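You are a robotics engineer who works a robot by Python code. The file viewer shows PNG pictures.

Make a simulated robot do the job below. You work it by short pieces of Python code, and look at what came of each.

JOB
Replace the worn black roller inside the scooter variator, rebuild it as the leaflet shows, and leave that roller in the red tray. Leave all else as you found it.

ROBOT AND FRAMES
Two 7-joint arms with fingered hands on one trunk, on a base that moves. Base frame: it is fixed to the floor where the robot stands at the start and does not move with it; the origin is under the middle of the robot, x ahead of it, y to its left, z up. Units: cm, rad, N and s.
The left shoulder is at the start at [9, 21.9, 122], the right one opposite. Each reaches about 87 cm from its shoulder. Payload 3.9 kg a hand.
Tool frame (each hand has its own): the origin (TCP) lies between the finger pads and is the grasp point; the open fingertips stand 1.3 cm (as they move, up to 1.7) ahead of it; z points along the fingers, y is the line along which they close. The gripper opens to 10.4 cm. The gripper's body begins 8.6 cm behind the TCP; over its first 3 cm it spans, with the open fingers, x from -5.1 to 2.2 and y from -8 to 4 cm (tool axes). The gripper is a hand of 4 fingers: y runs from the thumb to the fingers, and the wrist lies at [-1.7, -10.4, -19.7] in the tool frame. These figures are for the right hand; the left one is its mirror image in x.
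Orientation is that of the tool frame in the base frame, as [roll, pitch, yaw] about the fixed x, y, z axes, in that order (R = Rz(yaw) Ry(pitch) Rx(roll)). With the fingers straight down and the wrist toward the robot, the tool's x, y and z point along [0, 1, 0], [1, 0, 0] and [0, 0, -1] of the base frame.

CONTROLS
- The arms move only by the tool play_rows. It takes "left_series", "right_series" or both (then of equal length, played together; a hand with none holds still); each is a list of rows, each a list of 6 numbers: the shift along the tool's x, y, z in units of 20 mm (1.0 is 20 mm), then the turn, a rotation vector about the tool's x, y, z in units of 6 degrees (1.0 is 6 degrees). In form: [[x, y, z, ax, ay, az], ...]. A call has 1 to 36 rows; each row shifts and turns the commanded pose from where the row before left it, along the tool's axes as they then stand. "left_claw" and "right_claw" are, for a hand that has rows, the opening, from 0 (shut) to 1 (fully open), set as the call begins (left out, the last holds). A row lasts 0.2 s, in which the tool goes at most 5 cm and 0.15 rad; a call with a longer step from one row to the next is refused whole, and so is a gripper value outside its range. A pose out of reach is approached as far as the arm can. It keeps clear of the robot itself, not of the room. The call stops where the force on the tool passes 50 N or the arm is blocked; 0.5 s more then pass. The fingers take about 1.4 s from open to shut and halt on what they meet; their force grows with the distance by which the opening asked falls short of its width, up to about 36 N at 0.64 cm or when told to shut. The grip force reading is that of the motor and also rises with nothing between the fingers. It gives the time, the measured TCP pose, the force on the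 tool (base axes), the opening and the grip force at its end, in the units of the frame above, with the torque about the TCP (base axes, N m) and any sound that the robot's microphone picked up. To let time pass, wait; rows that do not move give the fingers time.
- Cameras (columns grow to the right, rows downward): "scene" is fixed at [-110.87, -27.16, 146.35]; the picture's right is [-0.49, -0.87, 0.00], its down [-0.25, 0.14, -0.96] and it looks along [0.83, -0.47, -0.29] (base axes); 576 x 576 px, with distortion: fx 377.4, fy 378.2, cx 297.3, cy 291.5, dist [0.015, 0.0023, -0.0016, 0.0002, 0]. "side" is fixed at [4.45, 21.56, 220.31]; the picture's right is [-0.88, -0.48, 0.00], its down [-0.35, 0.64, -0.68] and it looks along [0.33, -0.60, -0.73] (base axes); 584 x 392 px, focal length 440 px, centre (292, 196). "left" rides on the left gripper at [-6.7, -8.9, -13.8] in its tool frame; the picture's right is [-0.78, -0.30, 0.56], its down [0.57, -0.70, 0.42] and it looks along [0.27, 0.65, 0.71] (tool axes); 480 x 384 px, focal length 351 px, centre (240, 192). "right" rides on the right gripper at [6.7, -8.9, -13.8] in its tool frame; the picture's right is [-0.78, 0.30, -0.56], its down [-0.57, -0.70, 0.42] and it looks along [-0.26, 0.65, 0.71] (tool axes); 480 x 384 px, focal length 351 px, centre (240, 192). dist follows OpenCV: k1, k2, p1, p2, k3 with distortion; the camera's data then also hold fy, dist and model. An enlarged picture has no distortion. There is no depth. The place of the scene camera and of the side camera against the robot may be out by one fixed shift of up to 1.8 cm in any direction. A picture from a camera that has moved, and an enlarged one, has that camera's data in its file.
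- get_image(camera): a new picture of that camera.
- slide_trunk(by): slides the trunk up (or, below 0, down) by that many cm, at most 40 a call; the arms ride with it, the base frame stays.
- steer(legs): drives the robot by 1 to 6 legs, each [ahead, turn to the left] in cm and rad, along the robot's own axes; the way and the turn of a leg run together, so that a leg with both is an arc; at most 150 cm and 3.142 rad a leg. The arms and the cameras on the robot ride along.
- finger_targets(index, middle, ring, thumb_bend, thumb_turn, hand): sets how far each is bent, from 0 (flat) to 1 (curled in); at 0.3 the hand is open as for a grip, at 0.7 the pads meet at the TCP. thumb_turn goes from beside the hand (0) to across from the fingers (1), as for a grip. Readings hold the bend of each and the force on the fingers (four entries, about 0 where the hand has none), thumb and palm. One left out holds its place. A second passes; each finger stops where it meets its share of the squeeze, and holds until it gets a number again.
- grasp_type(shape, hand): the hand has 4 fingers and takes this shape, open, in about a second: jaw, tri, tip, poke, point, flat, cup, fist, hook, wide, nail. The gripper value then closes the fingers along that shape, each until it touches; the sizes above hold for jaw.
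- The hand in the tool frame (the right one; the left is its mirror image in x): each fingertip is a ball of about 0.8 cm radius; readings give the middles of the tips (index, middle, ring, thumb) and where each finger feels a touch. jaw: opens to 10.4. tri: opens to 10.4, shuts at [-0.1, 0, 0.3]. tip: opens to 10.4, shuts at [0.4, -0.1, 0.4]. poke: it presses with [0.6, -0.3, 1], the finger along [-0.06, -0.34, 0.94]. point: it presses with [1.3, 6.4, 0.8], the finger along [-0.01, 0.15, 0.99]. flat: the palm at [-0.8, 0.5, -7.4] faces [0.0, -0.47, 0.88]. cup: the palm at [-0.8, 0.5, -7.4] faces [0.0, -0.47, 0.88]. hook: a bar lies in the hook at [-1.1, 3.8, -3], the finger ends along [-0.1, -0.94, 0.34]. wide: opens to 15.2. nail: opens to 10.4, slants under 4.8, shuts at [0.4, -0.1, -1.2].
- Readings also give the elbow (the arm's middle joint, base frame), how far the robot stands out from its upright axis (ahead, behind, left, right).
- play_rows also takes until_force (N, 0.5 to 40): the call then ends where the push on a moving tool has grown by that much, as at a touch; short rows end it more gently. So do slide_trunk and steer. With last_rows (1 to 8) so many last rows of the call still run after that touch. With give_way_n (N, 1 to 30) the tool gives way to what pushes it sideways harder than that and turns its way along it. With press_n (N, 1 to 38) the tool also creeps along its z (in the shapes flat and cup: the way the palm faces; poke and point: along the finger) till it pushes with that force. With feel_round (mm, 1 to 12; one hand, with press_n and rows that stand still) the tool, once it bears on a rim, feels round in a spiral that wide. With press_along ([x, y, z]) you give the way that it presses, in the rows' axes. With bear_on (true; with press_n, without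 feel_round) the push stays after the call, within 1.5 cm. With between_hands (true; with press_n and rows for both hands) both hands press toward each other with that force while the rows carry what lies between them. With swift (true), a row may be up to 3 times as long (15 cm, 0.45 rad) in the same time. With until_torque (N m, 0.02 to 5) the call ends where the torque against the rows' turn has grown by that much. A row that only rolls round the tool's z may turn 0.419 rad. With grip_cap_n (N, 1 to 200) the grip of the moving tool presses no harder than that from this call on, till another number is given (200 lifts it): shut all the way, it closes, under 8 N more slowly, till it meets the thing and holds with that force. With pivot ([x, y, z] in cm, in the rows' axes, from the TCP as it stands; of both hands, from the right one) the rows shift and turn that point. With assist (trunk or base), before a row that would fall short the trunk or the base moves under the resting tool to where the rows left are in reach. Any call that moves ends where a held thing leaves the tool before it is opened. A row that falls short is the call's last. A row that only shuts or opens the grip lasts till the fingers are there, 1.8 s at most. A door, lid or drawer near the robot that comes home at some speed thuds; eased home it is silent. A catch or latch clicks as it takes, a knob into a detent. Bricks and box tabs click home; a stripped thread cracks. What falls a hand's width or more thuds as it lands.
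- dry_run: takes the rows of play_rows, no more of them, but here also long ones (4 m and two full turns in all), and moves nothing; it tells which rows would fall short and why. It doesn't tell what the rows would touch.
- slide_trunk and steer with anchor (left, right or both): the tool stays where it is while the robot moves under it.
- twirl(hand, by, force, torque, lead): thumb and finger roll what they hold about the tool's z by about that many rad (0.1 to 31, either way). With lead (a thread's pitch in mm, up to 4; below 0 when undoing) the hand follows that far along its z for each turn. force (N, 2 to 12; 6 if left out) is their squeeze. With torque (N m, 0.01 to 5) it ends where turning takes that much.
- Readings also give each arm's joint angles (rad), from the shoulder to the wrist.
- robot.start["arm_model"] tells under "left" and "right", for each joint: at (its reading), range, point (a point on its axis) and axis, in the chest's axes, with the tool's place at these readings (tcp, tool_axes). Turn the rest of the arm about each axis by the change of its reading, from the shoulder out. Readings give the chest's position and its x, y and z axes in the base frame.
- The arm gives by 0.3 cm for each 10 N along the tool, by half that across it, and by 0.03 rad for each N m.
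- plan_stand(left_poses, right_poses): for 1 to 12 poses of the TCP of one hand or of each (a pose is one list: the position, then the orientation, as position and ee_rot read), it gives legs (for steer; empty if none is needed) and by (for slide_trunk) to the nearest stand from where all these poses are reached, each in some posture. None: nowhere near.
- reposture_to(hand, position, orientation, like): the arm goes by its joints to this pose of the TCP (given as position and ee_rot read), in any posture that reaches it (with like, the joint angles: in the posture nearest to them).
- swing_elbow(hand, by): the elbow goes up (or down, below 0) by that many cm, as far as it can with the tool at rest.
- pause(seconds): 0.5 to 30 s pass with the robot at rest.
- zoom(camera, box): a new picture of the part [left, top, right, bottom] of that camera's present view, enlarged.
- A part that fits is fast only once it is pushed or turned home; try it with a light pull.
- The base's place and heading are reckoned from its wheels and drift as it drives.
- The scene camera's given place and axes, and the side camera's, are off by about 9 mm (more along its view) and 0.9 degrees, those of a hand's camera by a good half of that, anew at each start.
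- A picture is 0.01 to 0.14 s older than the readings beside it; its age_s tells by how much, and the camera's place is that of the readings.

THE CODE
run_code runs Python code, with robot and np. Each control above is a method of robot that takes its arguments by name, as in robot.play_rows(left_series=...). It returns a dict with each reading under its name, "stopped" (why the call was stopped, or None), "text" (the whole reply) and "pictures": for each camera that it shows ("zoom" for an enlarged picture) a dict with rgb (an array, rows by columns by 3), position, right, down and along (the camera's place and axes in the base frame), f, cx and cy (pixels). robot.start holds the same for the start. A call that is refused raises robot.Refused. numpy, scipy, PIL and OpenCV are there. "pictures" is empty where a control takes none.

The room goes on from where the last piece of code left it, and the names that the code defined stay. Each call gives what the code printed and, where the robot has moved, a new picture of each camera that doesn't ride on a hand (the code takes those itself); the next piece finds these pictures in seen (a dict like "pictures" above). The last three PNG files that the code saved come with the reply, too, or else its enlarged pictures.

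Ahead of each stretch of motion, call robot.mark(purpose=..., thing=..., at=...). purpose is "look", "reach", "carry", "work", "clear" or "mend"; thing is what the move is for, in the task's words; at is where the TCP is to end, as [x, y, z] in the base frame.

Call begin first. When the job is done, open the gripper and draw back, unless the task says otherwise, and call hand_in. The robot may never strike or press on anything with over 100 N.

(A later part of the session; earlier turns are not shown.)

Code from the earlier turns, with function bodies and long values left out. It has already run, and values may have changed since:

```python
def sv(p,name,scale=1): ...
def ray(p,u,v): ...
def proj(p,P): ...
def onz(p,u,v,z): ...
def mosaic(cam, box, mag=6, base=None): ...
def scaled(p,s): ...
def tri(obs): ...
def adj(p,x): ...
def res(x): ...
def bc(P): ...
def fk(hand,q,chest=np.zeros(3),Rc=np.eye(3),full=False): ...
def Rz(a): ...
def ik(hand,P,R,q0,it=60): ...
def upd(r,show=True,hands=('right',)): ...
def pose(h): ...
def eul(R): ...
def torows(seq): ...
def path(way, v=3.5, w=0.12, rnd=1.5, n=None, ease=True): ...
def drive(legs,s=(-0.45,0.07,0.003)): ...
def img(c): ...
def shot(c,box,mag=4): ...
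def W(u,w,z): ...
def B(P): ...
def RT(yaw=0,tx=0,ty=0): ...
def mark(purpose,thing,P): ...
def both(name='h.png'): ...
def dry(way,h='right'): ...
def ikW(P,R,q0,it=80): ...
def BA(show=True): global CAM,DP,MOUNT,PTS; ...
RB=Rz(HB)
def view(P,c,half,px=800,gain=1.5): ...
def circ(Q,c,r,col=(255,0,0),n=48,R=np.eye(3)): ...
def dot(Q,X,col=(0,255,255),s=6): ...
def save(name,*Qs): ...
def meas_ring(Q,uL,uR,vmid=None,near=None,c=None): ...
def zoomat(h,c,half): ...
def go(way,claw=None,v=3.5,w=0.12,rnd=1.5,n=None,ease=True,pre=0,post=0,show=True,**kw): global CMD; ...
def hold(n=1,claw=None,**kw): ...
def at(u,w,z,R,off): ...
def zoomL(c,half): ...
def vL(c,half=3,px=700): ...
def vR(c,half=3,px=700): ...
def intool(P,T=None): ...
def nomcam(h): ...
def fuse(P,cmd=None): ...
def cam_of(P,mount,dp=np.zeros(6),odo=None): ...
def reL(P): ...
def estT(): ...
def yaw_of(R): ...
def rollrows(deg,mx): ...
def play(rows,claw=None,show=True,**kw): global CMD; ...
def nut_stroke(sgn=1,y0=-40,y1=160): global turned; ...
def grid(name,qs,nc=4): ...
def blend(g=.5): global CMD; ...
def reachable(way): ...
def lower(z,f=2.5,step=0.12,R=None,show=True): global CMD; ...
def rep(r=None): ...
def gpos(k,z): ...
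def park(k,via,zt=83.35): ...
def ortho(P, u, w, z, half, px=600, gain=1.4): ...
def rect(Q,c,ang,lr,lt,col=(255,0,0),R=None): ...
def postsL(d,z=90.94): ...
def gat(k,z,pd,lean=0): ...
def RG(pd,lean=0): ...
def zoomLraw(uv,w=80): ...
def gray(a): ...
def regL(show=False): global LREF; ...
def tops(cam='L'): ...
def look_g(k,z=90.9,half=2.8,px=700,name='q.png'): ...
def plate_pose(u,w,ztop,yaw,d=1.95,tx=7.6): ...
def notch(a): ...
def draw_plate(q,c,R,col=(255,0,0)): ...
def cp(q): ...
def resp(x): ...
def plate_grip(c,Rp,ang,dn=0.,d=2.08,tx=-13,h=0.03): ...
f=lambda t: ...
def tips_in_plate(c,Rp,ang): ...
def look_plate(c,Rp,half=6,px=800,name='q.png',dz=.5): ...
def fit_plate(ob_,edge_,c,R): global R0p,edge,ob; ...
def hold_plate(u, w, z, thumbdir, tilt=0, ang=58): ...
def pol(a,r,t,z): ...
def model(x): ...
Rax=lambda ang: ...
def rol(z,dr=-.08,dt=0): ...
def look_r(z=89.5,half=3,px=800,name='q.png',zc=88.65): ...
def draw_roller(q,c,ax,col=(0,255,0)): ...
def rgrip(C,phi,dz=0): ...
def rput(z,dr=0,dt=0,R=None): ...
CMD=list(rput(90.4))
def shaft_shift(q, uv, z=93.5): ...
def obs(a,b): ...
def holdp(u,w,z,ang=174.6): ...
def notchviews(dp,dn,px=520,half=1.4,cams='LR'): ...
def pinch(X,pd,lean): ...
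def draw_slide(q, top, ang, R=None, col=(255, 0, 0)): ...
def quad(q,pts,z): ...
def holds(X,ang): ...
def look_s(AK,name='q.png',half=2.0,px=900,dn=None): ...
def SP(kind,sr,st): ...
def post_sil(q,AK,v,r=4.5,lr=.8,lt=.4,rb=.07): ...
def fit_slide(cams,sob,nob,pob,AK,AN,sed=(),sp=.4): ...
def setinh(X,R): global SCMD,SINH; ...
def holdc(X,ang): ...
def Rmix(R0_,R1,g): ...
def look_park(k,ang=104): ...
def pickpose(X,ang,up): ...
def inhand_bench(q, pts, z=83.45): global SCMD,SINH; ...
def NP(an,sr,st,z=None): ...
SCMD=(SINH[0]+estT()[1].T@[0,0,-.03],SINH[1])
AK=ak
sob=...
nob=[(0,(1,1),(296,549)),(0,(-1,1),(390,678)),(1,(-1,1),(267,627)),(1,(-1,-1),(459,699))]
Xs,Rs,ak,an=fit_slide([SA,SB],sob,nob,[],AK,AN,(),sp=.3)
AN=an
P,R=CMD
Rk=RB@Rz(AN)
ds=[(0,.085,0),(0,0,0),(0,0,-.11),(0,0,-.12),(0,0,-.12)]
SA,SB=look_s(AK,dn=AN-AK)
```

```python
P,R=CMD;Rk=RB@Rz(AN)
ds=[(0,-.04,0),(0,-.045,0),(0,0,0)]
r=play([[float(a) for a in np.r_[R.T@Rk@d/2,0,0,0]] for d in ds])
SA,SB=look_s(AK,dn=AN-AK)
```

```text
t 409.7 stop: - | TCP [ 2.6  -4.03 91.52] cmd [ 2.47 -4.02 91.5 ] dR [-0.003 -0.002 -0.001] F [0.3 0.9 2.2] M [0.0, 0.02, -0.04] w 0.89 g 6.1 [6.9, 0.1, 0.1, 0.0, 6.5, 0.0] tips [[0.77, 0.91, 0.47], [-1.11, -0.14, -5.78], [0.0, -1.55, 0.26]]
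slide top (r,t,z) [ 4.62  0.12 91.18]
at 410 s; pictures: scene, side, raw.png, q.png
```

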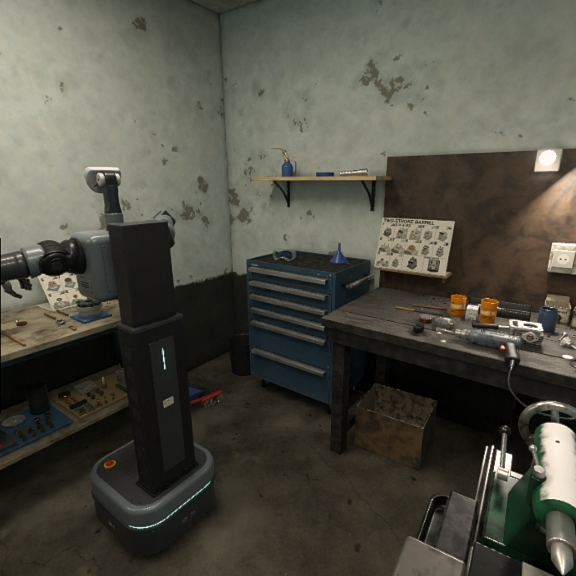

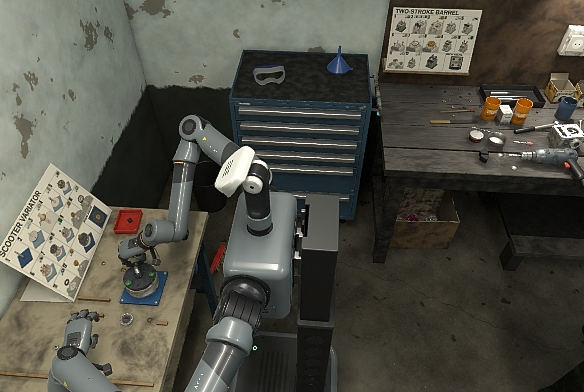

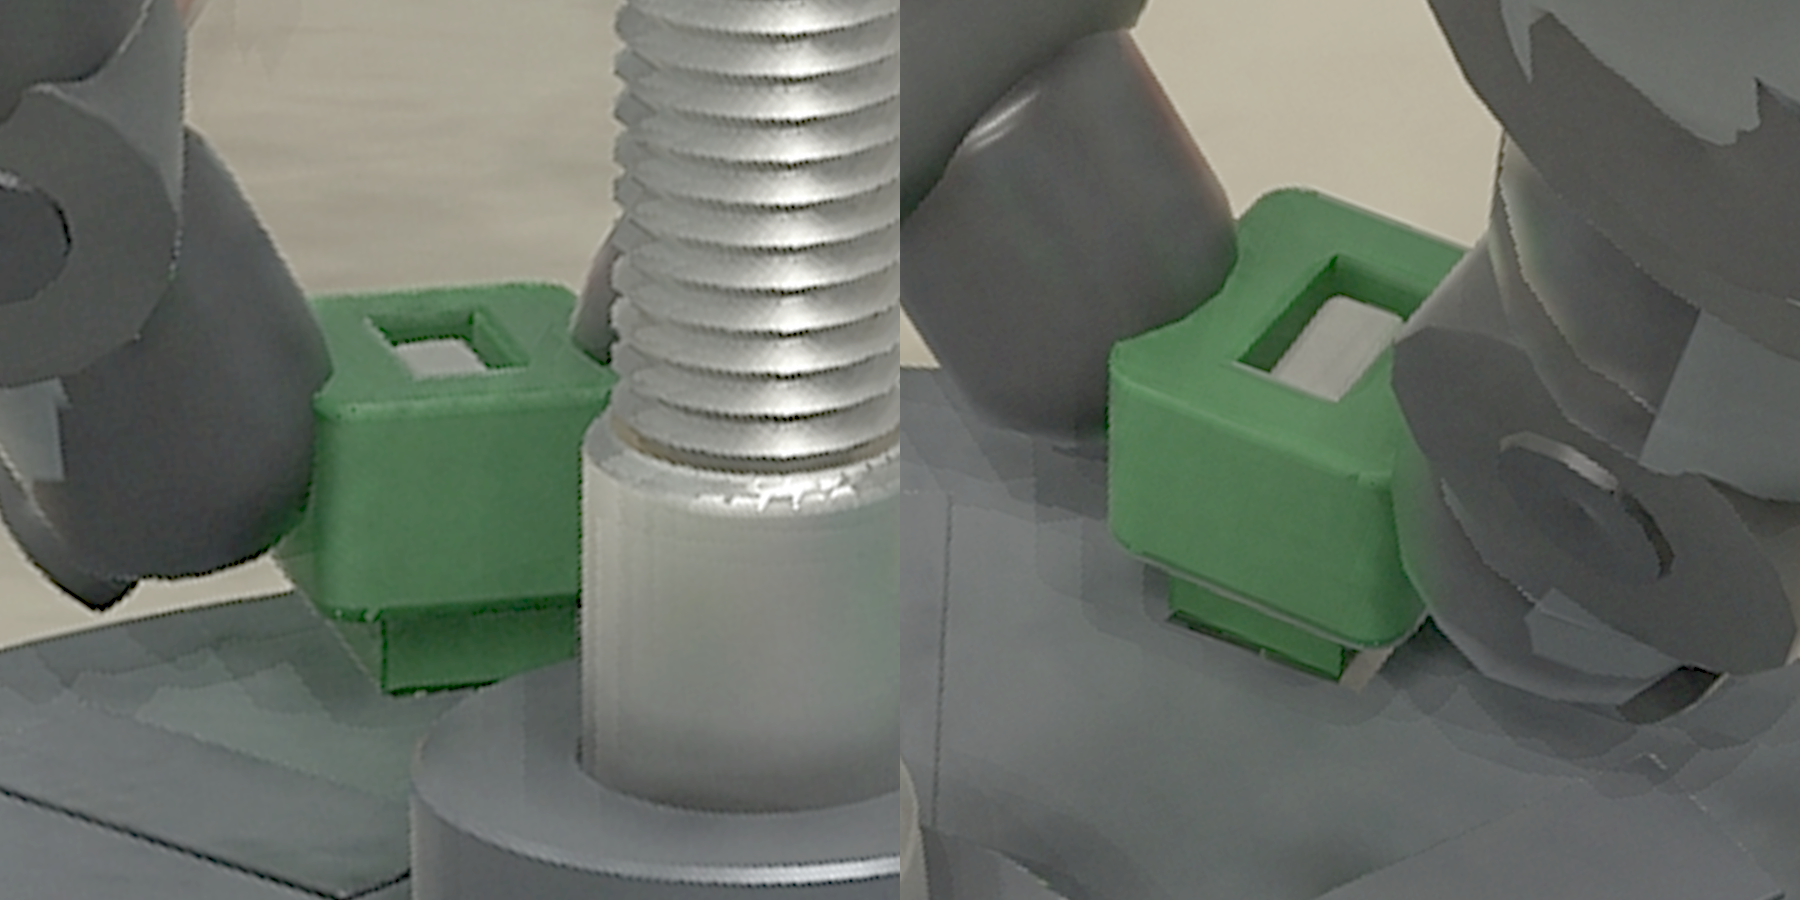

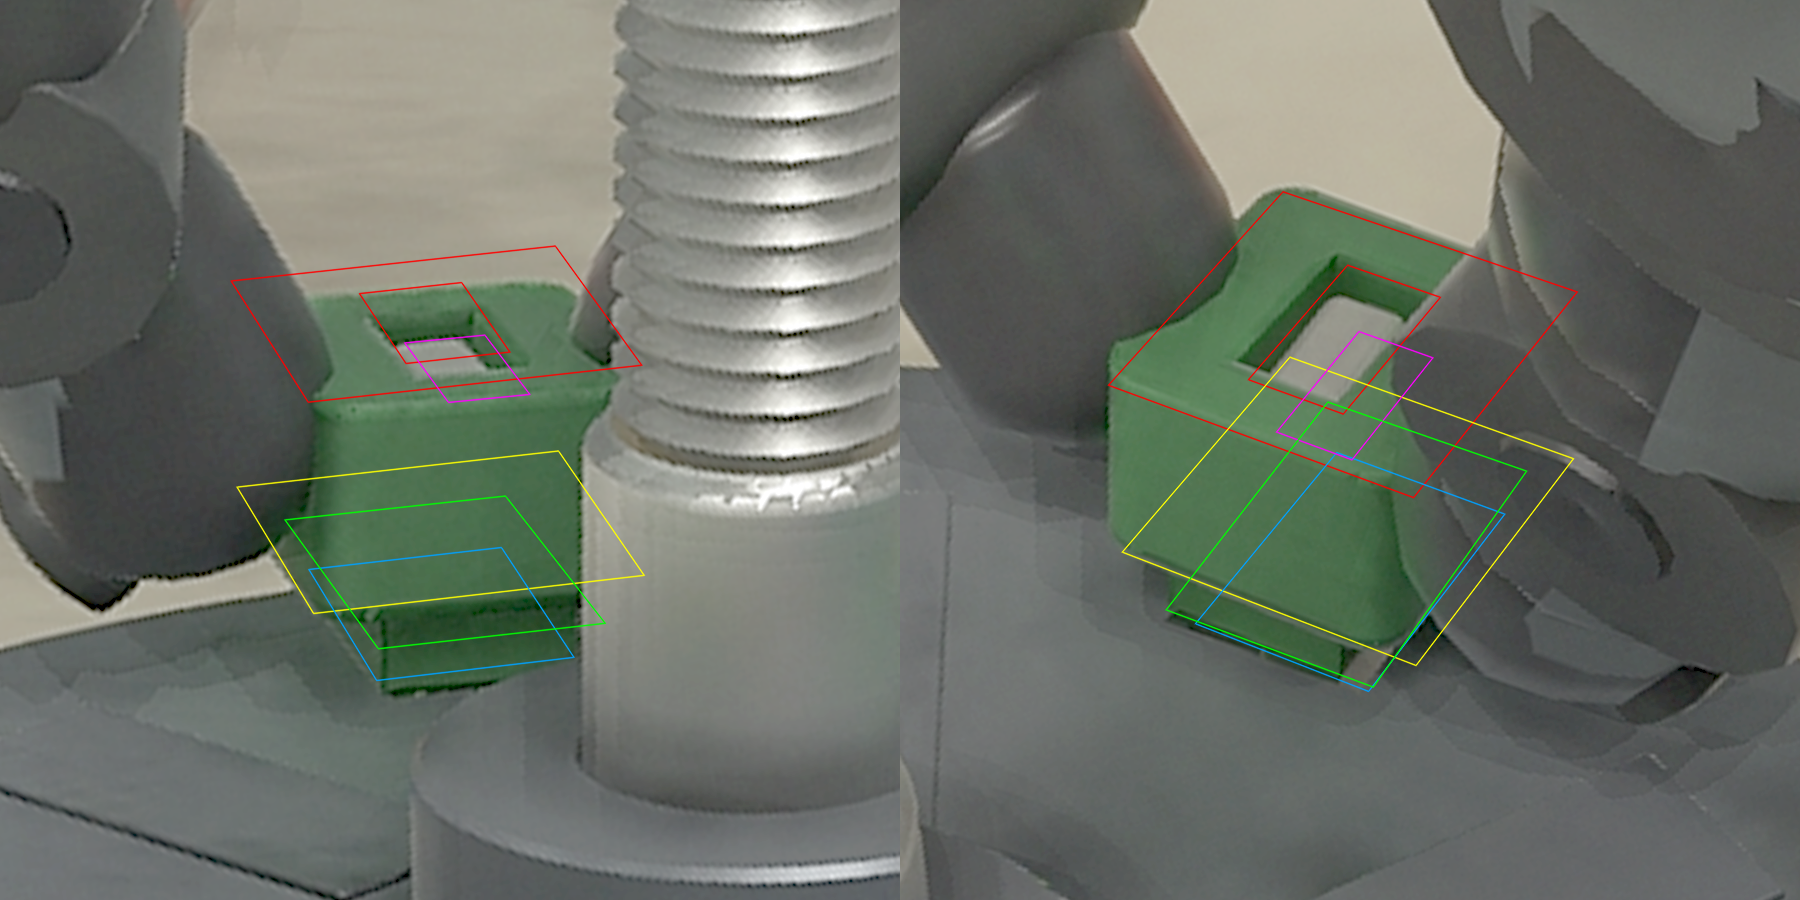

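```python
P,R=CMD
mark('mend','green slide',P)
r=go([(P+[0,0,.36],R)],n=1,ease=False,post=1)
SA,SB=look_s(AK,dn=AN-AK)
```

```text
t 410.1 stop: - | TCP [ 2.39 -3.94 91.81] cmd [ 2.47 -4.02 91.86] dR [-0.002 -0.001 -0.002] F [ 0.5 -0.  -0.1] M [0.0, 0.04, 0.01] w 0.88 g 5.6 [6.5, 0.0, 0.0, 0.0, 6.6, 0.0] tips [[0.77, 0.91, 0.47], [-1.11, -0.14, -5.78], [0.0, -1.55, 0.26]]
slide top (r,t,z) [ 4.44 -0.03 91.47]
at 410 s; pictures: scene, side, raw.png, q.png
```

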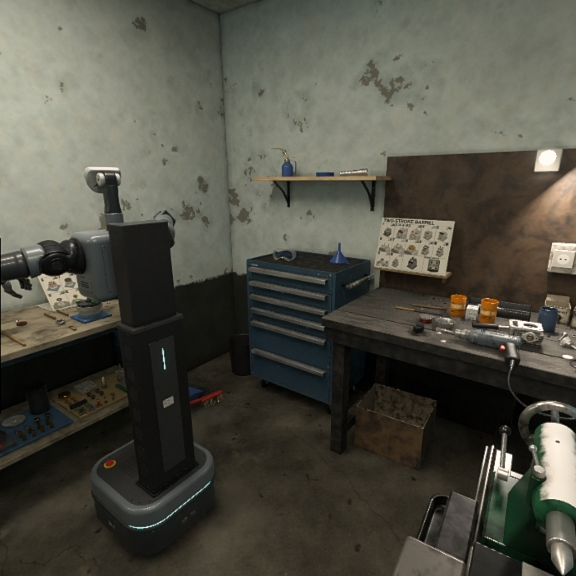

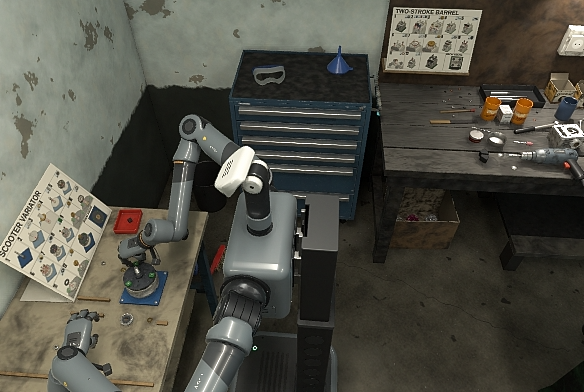

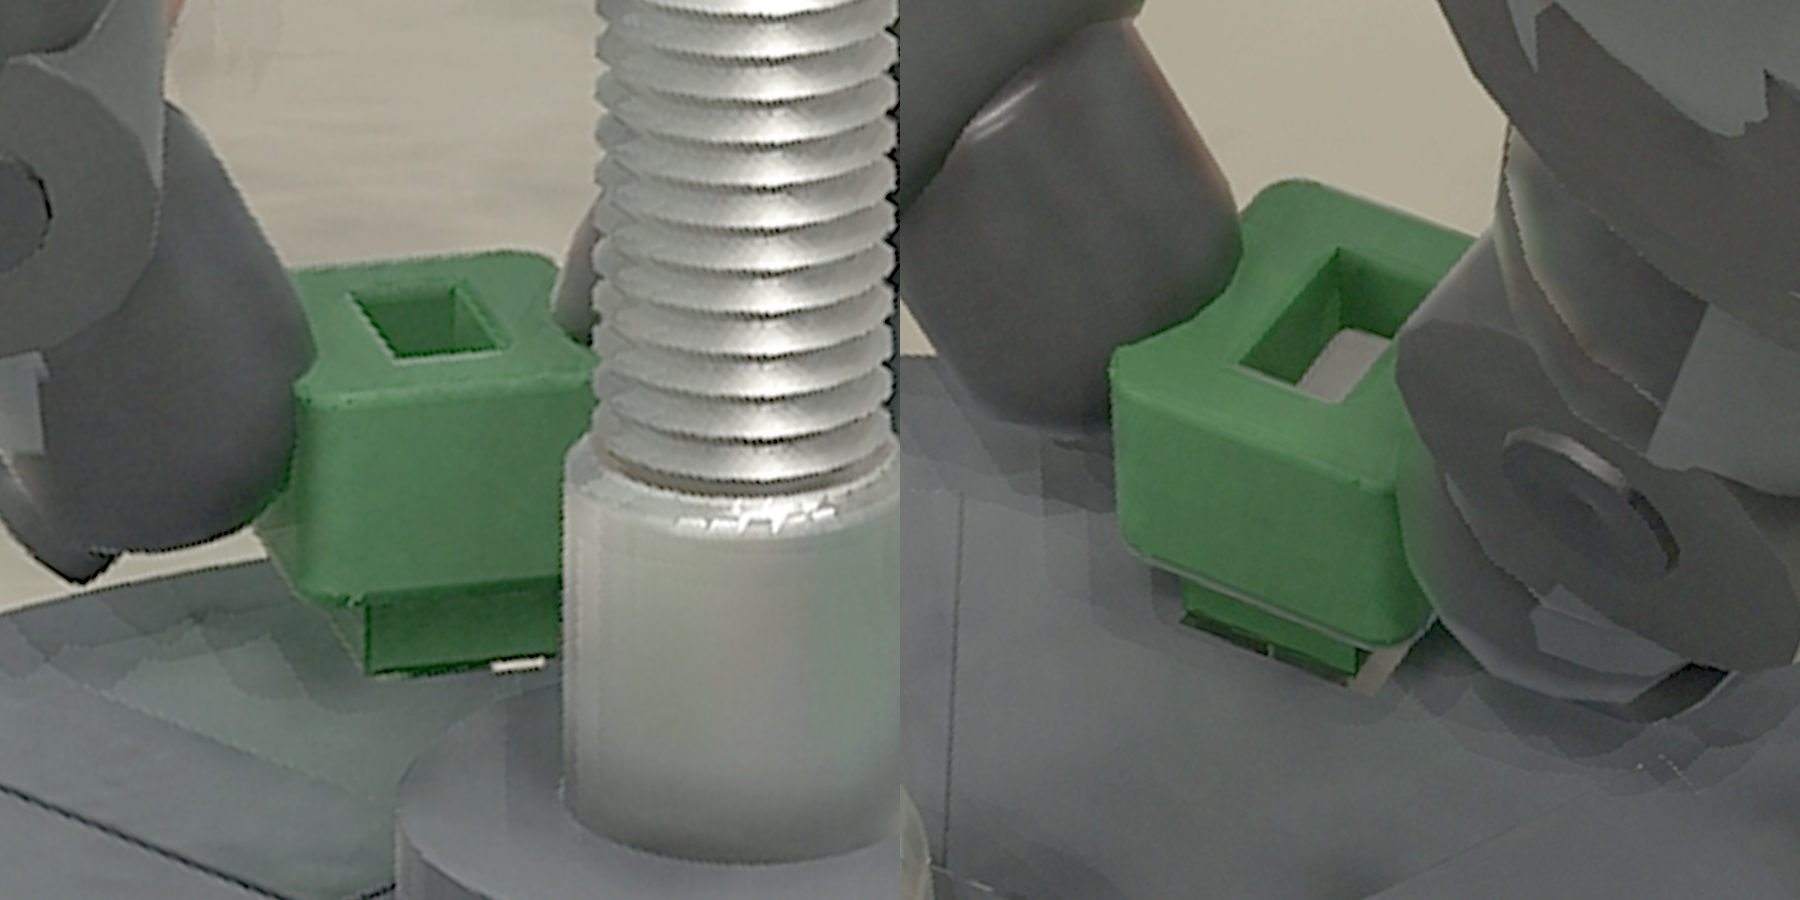

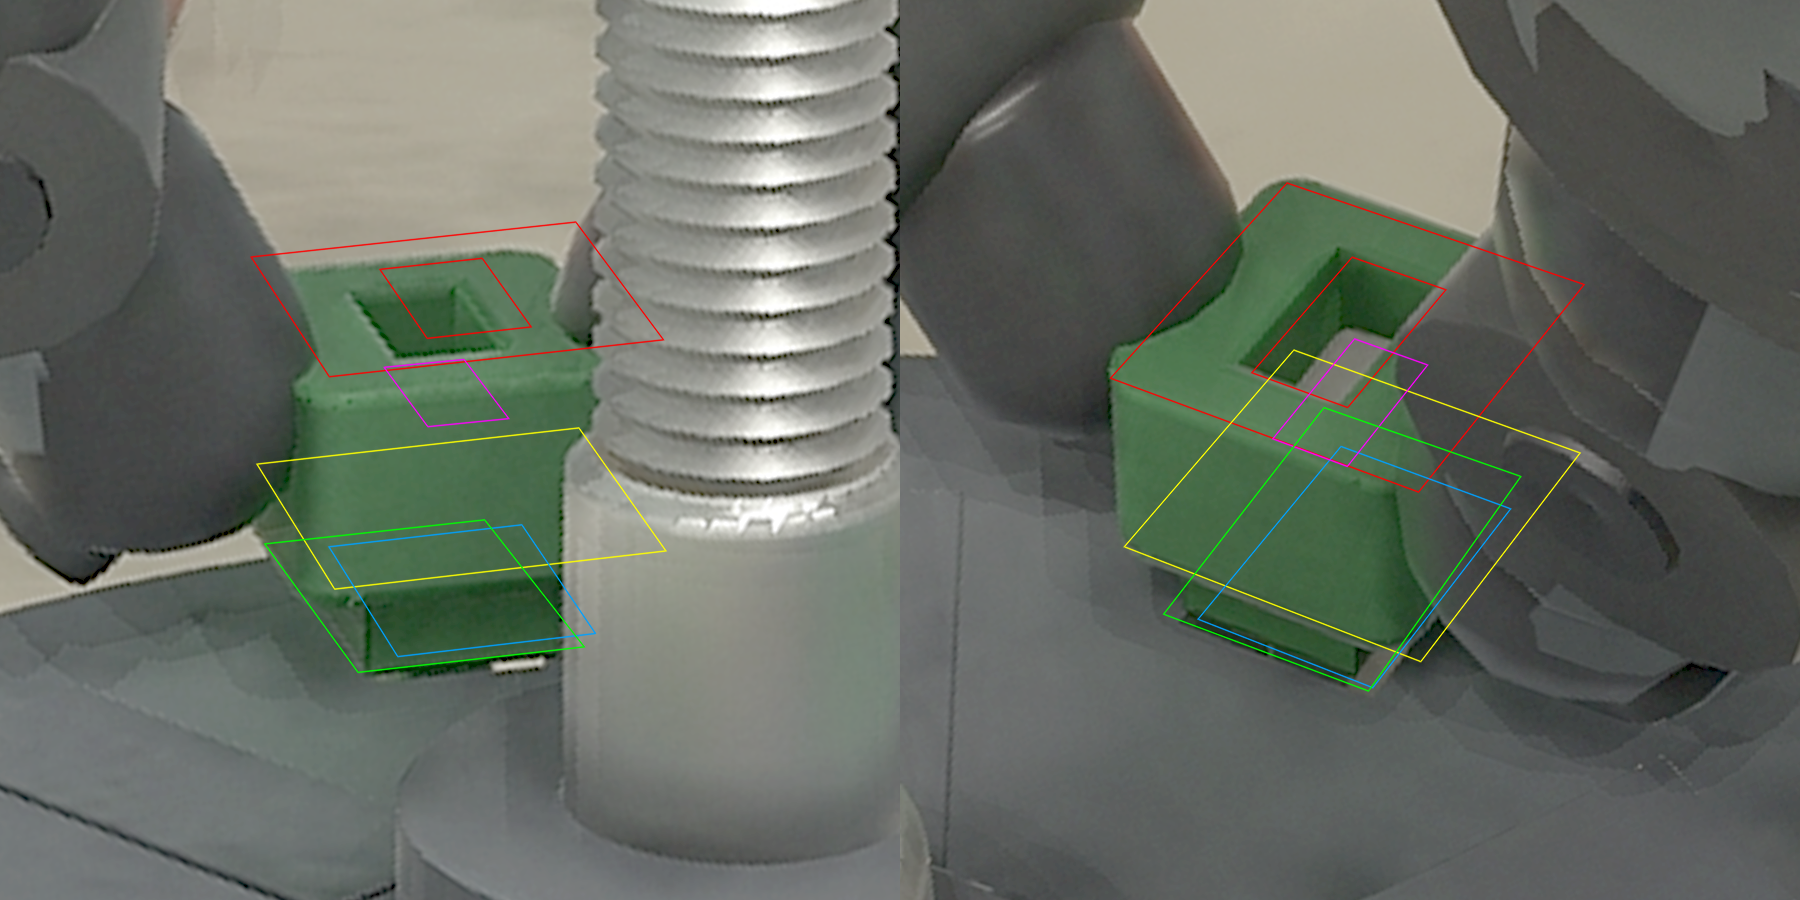

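```python
P,R=CMD;Rk=RB@Rz(AN)
ds=[(0,-.02,.1),(0,-.055,0),(0,0,0)]
r=play([[float(a) for a in np.r_[R.T@Rk@d/2,0,0,0]] for d in ds])
SA,SB=look_s(AK,dn=AN-AK)
```

```text
t 410.8 stop: - | TCP [ 2.55 -3.94 91.83] cmd [ 2.41 -4.06 91.96] dR [-0.003 -0.001 -0.001] F [ 0.  -0.4 -0.6] M [0.03, 0.0, 0.03] w 0.88 g 5.9 [6.6, 0.1, 0.0, 0.0, 6.6, 0.0] tips [[0.77, 0.91, 0.47], [-1.11, -0.14, -5.78], [0.0, -1.55, 0.26]]
slide top (r,t,z) [ 4.52  0.12 91.49]
at 411 s; pictures: scene, side, raw.png, q.png
```

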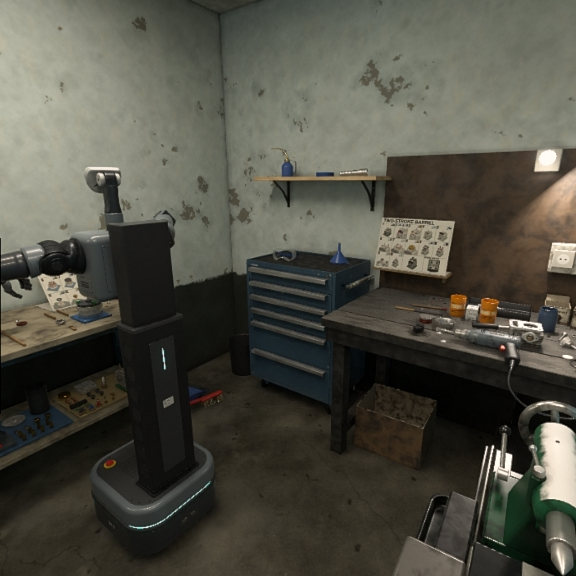

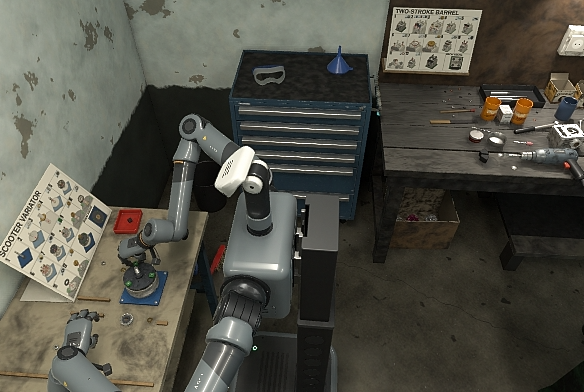

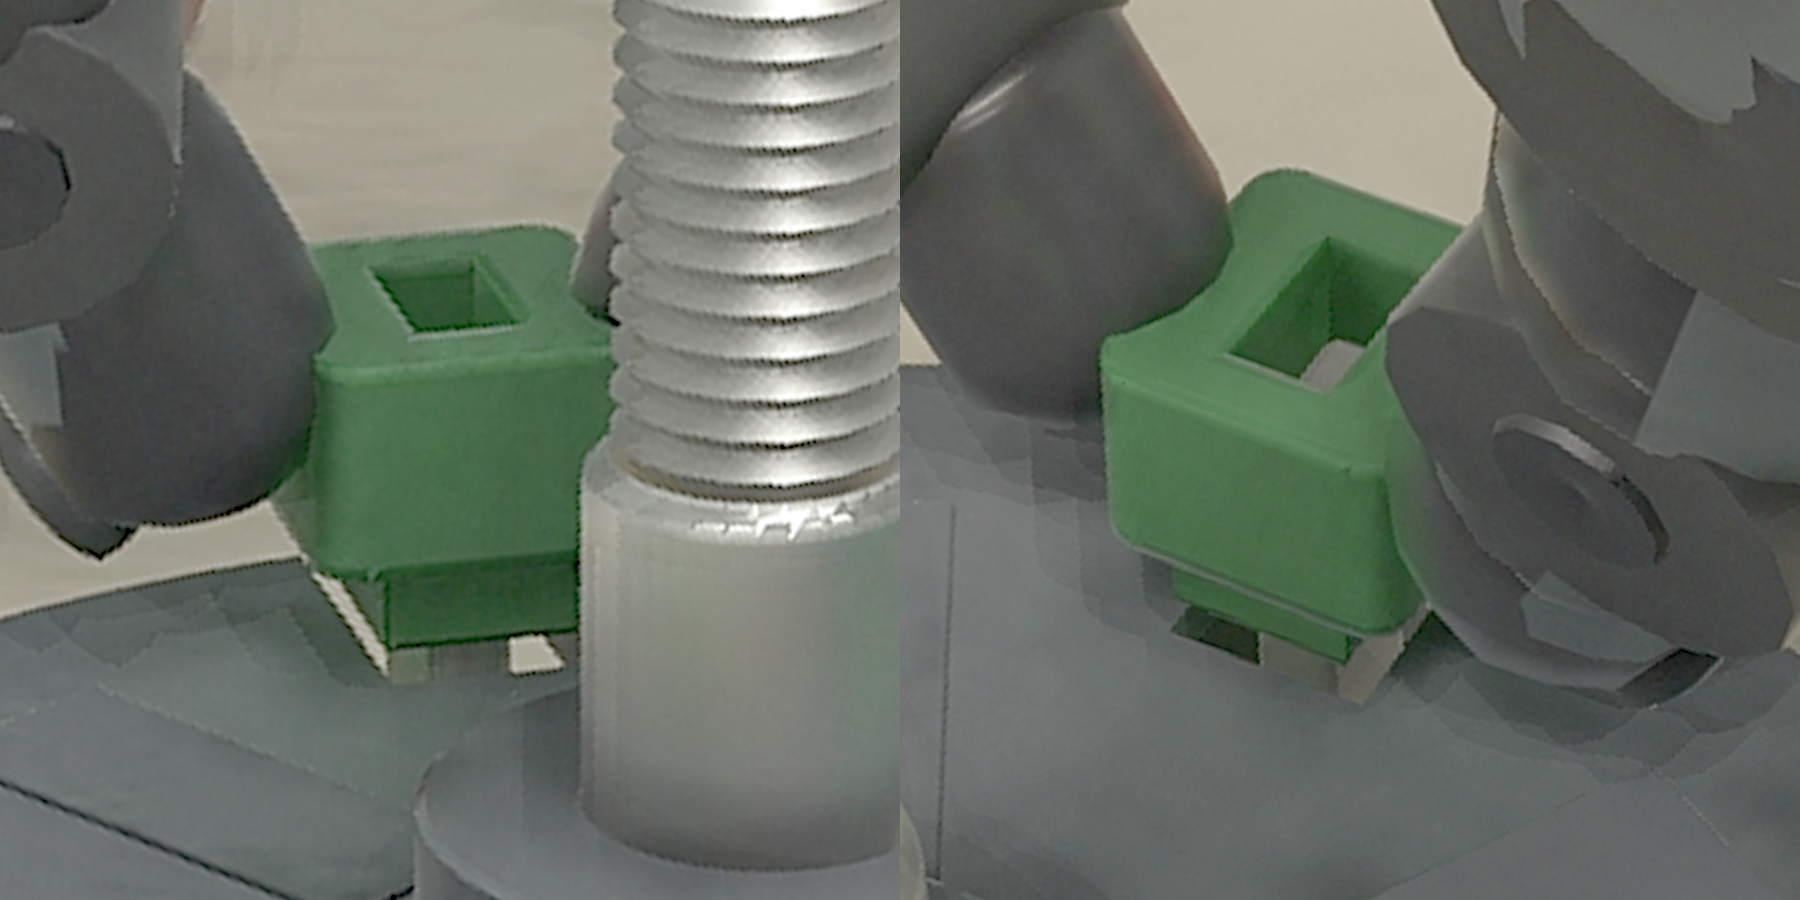

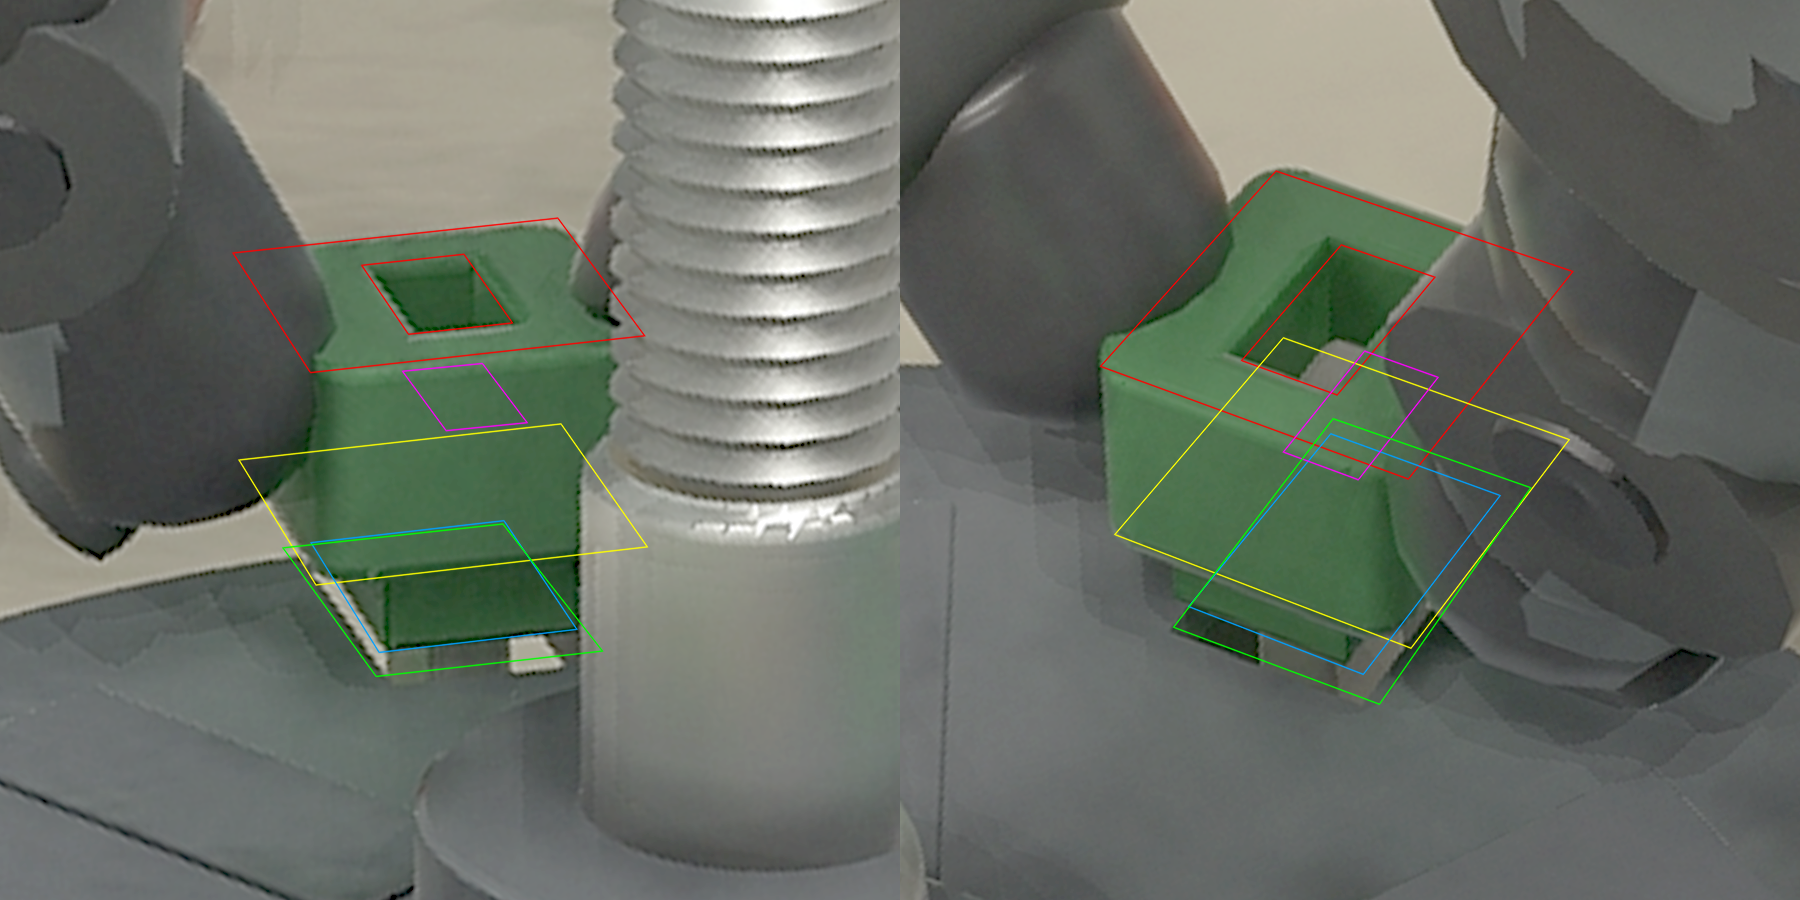

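```python
sob=[(0,('h',1,1),(367,266)),(0,('h',1,-1),(475,257)),(0,('h',-1,1),(413,338)),(0,('h',-1,-1),(524,326)),(0,('s',-1,1),(388,647)),
 (1,('h',1,1),(427,237)),(1,('h',-1,-1),(429,392)),(1,('h',-1,1),(323,354)),(1,('s',-1,1),(277,594)),(1,('s',-1,-1),(448,661))]
nob=[(0,(1,1),(298,557)),(0,(-1,1),(392,686)),(1,(-1,1),(269,632)),(1,(-1,-1),(462,704))]
Xs,Rs,ak,an=fit_slide([SA,SB],sob,nob,[],AK,AN,(),sp=.3)
print('bottom vs notch',np.round(B(Xs-1.4*Rs[:,2])@Rz(an),3),[np.round(B(Xs+Rs@SP('s',i,j))@Rz(an),2).tolist() for i in(1,-1) for j in(1,-1)])
```

```text
res [-0.7 -0.2  0.5 -0.9  0.  -0.6  0.8 -0.3 -1.   2.  -0.1 -0.6 -0.4 -0.3  0.7 -0.4  0.4  0.7 -0.2  0.8  0.3  0.   0.1  0.  -0.9 -0.5  0.5  0.2]
cam [ 0.02  0.04  0.03 -0.11 -0.02  0.07] post 298.56 notch 299.51
top [ 4.502  0.129 91.513] bottom [ 4.513  0.116 90.113] rot(deg; r,t,z) [-0.5 -0.5 -1. ] sd [0.027 0.026 0.017 0.007 0.008 0.009]
bottom vs notch [ 4.515  0.041 90.113] [[5.17, 0.46, 90.11], [5.14, -0.42, 90.12], [3.89, 0.5, 90.1], [3.86, -0.38, 90.11]]
at 411 s; pictures: q.png
```

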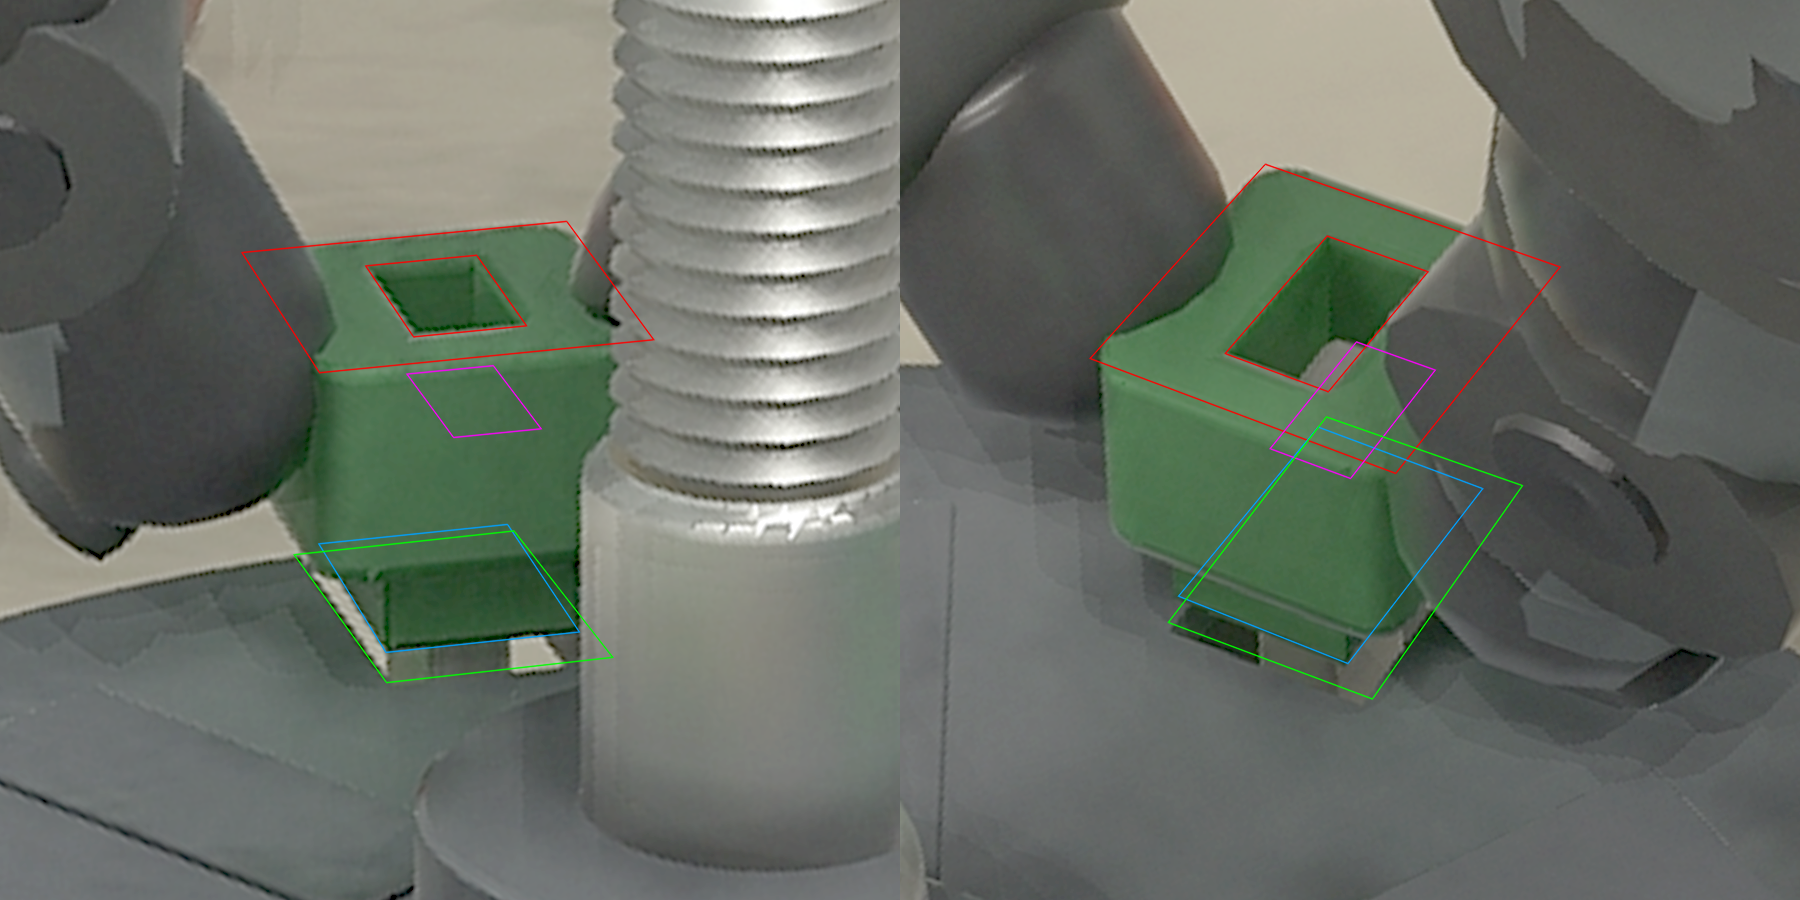

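```python
setinh(Xs,Rs);AN=an
P,R=CMD;Rk=RB@Rz(AN);Rr_=Rz(2.0);Xc=P+R@SCMD[0]
r=go([(Xc+Rr_@(P-Xc)+Rk@[0,-.045,-.08],Rr_@R)],n=1,ease=False,post=1)
SA,SB=look_s(AK,dn=AN-AK)
```

```text
t 411.4 stop: - | TCP [ 2.47 -4.05 91.85] cmd [ 2.37 -4.08 91.88] dR [-0.003 -0.003 -0.   ] F [ 0.5 -0.5  0.6] M [-0.01, 0.02, 0.02] w 0.88 g 5.9 [6.8, 0.0, 0.0, 0.0, 6.4, 0.0] tips [[0.77, 0.91, 0.47], [-1.11, -0.14, -5.78], [0.0, -1.55, 0.26]]
slide top (r,t,z) [ 4.56 -0.01 91.53]
at 411 s; pictures: scene, side, raw.png, q.png
```

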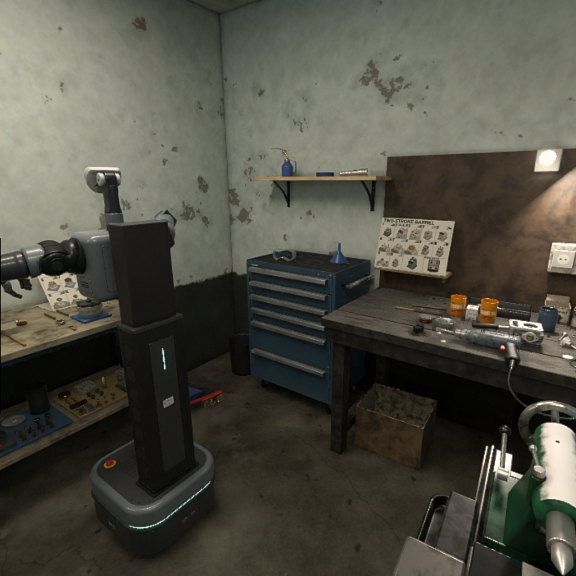

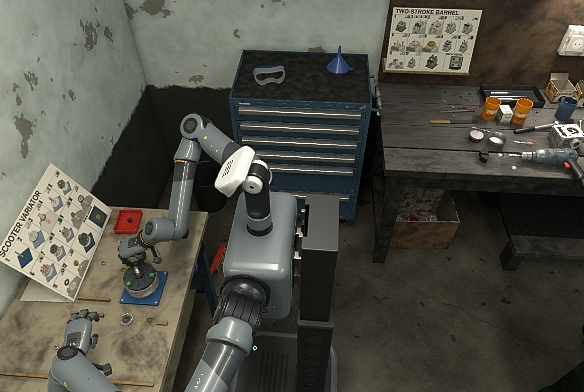

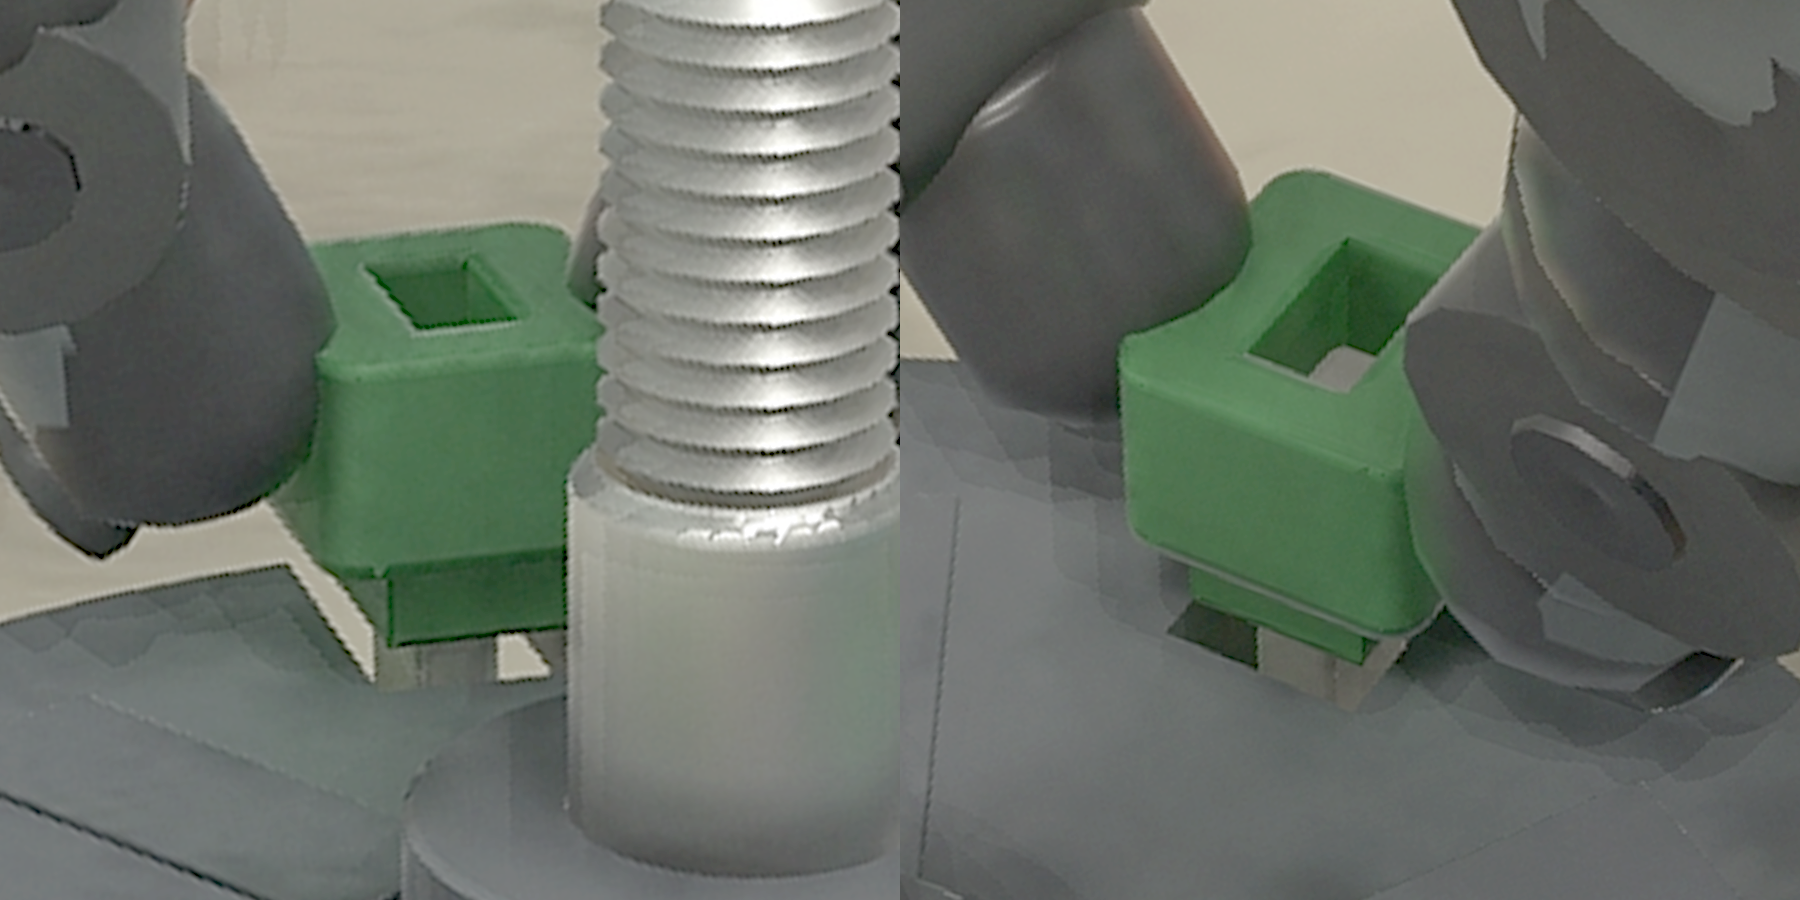

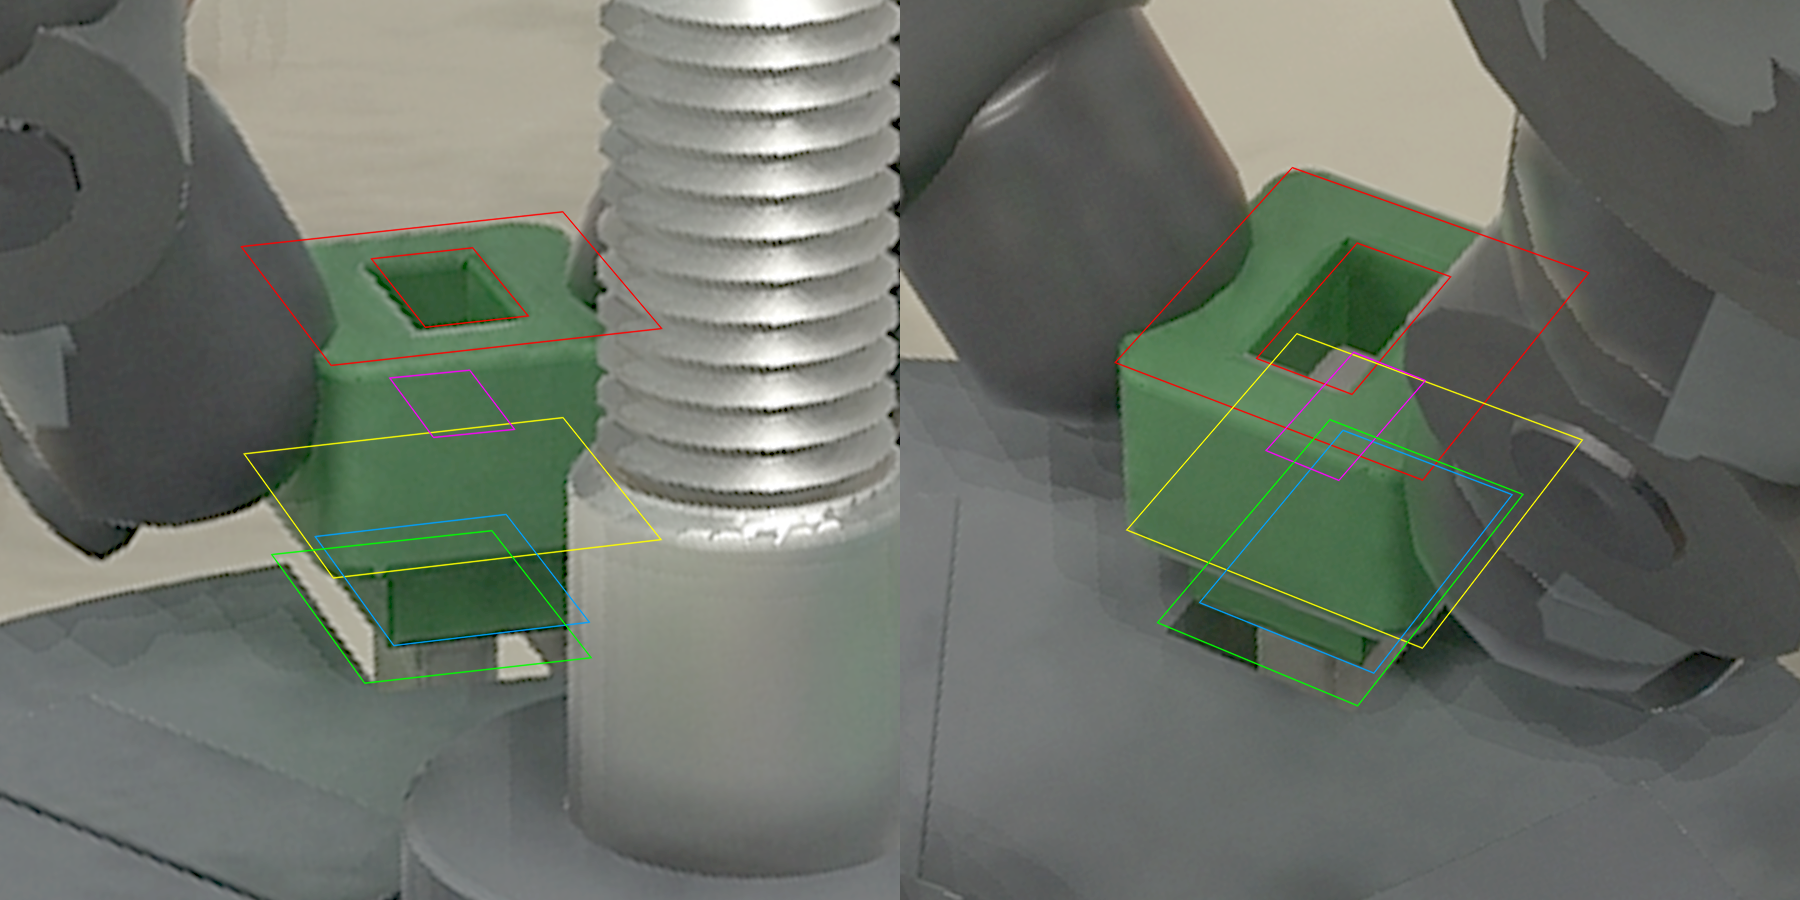

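```python
P,R=CMD;Rk=RB@Rz(AN)
ds=[(0,.015,-.11),(0,0,-.12),(0,0,-.12),(0,0,-.1)]
r=play([[float(a) for a in np.r_[R.T@Rk@d/2,0,0,0]] for d in ds])
SA,SB=look_s(AK,dn=AN-AK)
```

```text
t 412.5 stop: - | TCP [ 2.5  -4.05 91.37] cmd [ 2.39 -4.07 91.43] dR [-0.002 -0.001 -0.001] F [0.7 0.5 1.8] M [-0.04, 0.04, -0.03] w 0.88 g 6.0 [6.6, 0.0, 0.1, 0.0, 7.6, 0.1] tips [[0.77, 0.91, 0.47], [-1.11, -0.14, -5.78], [0.0, -1.55, 0.26]]
slide top (r,t,z) [ 4.58  0.02 91.05]
at 413 s; pictures: scene, side, raw.png, q.png
```

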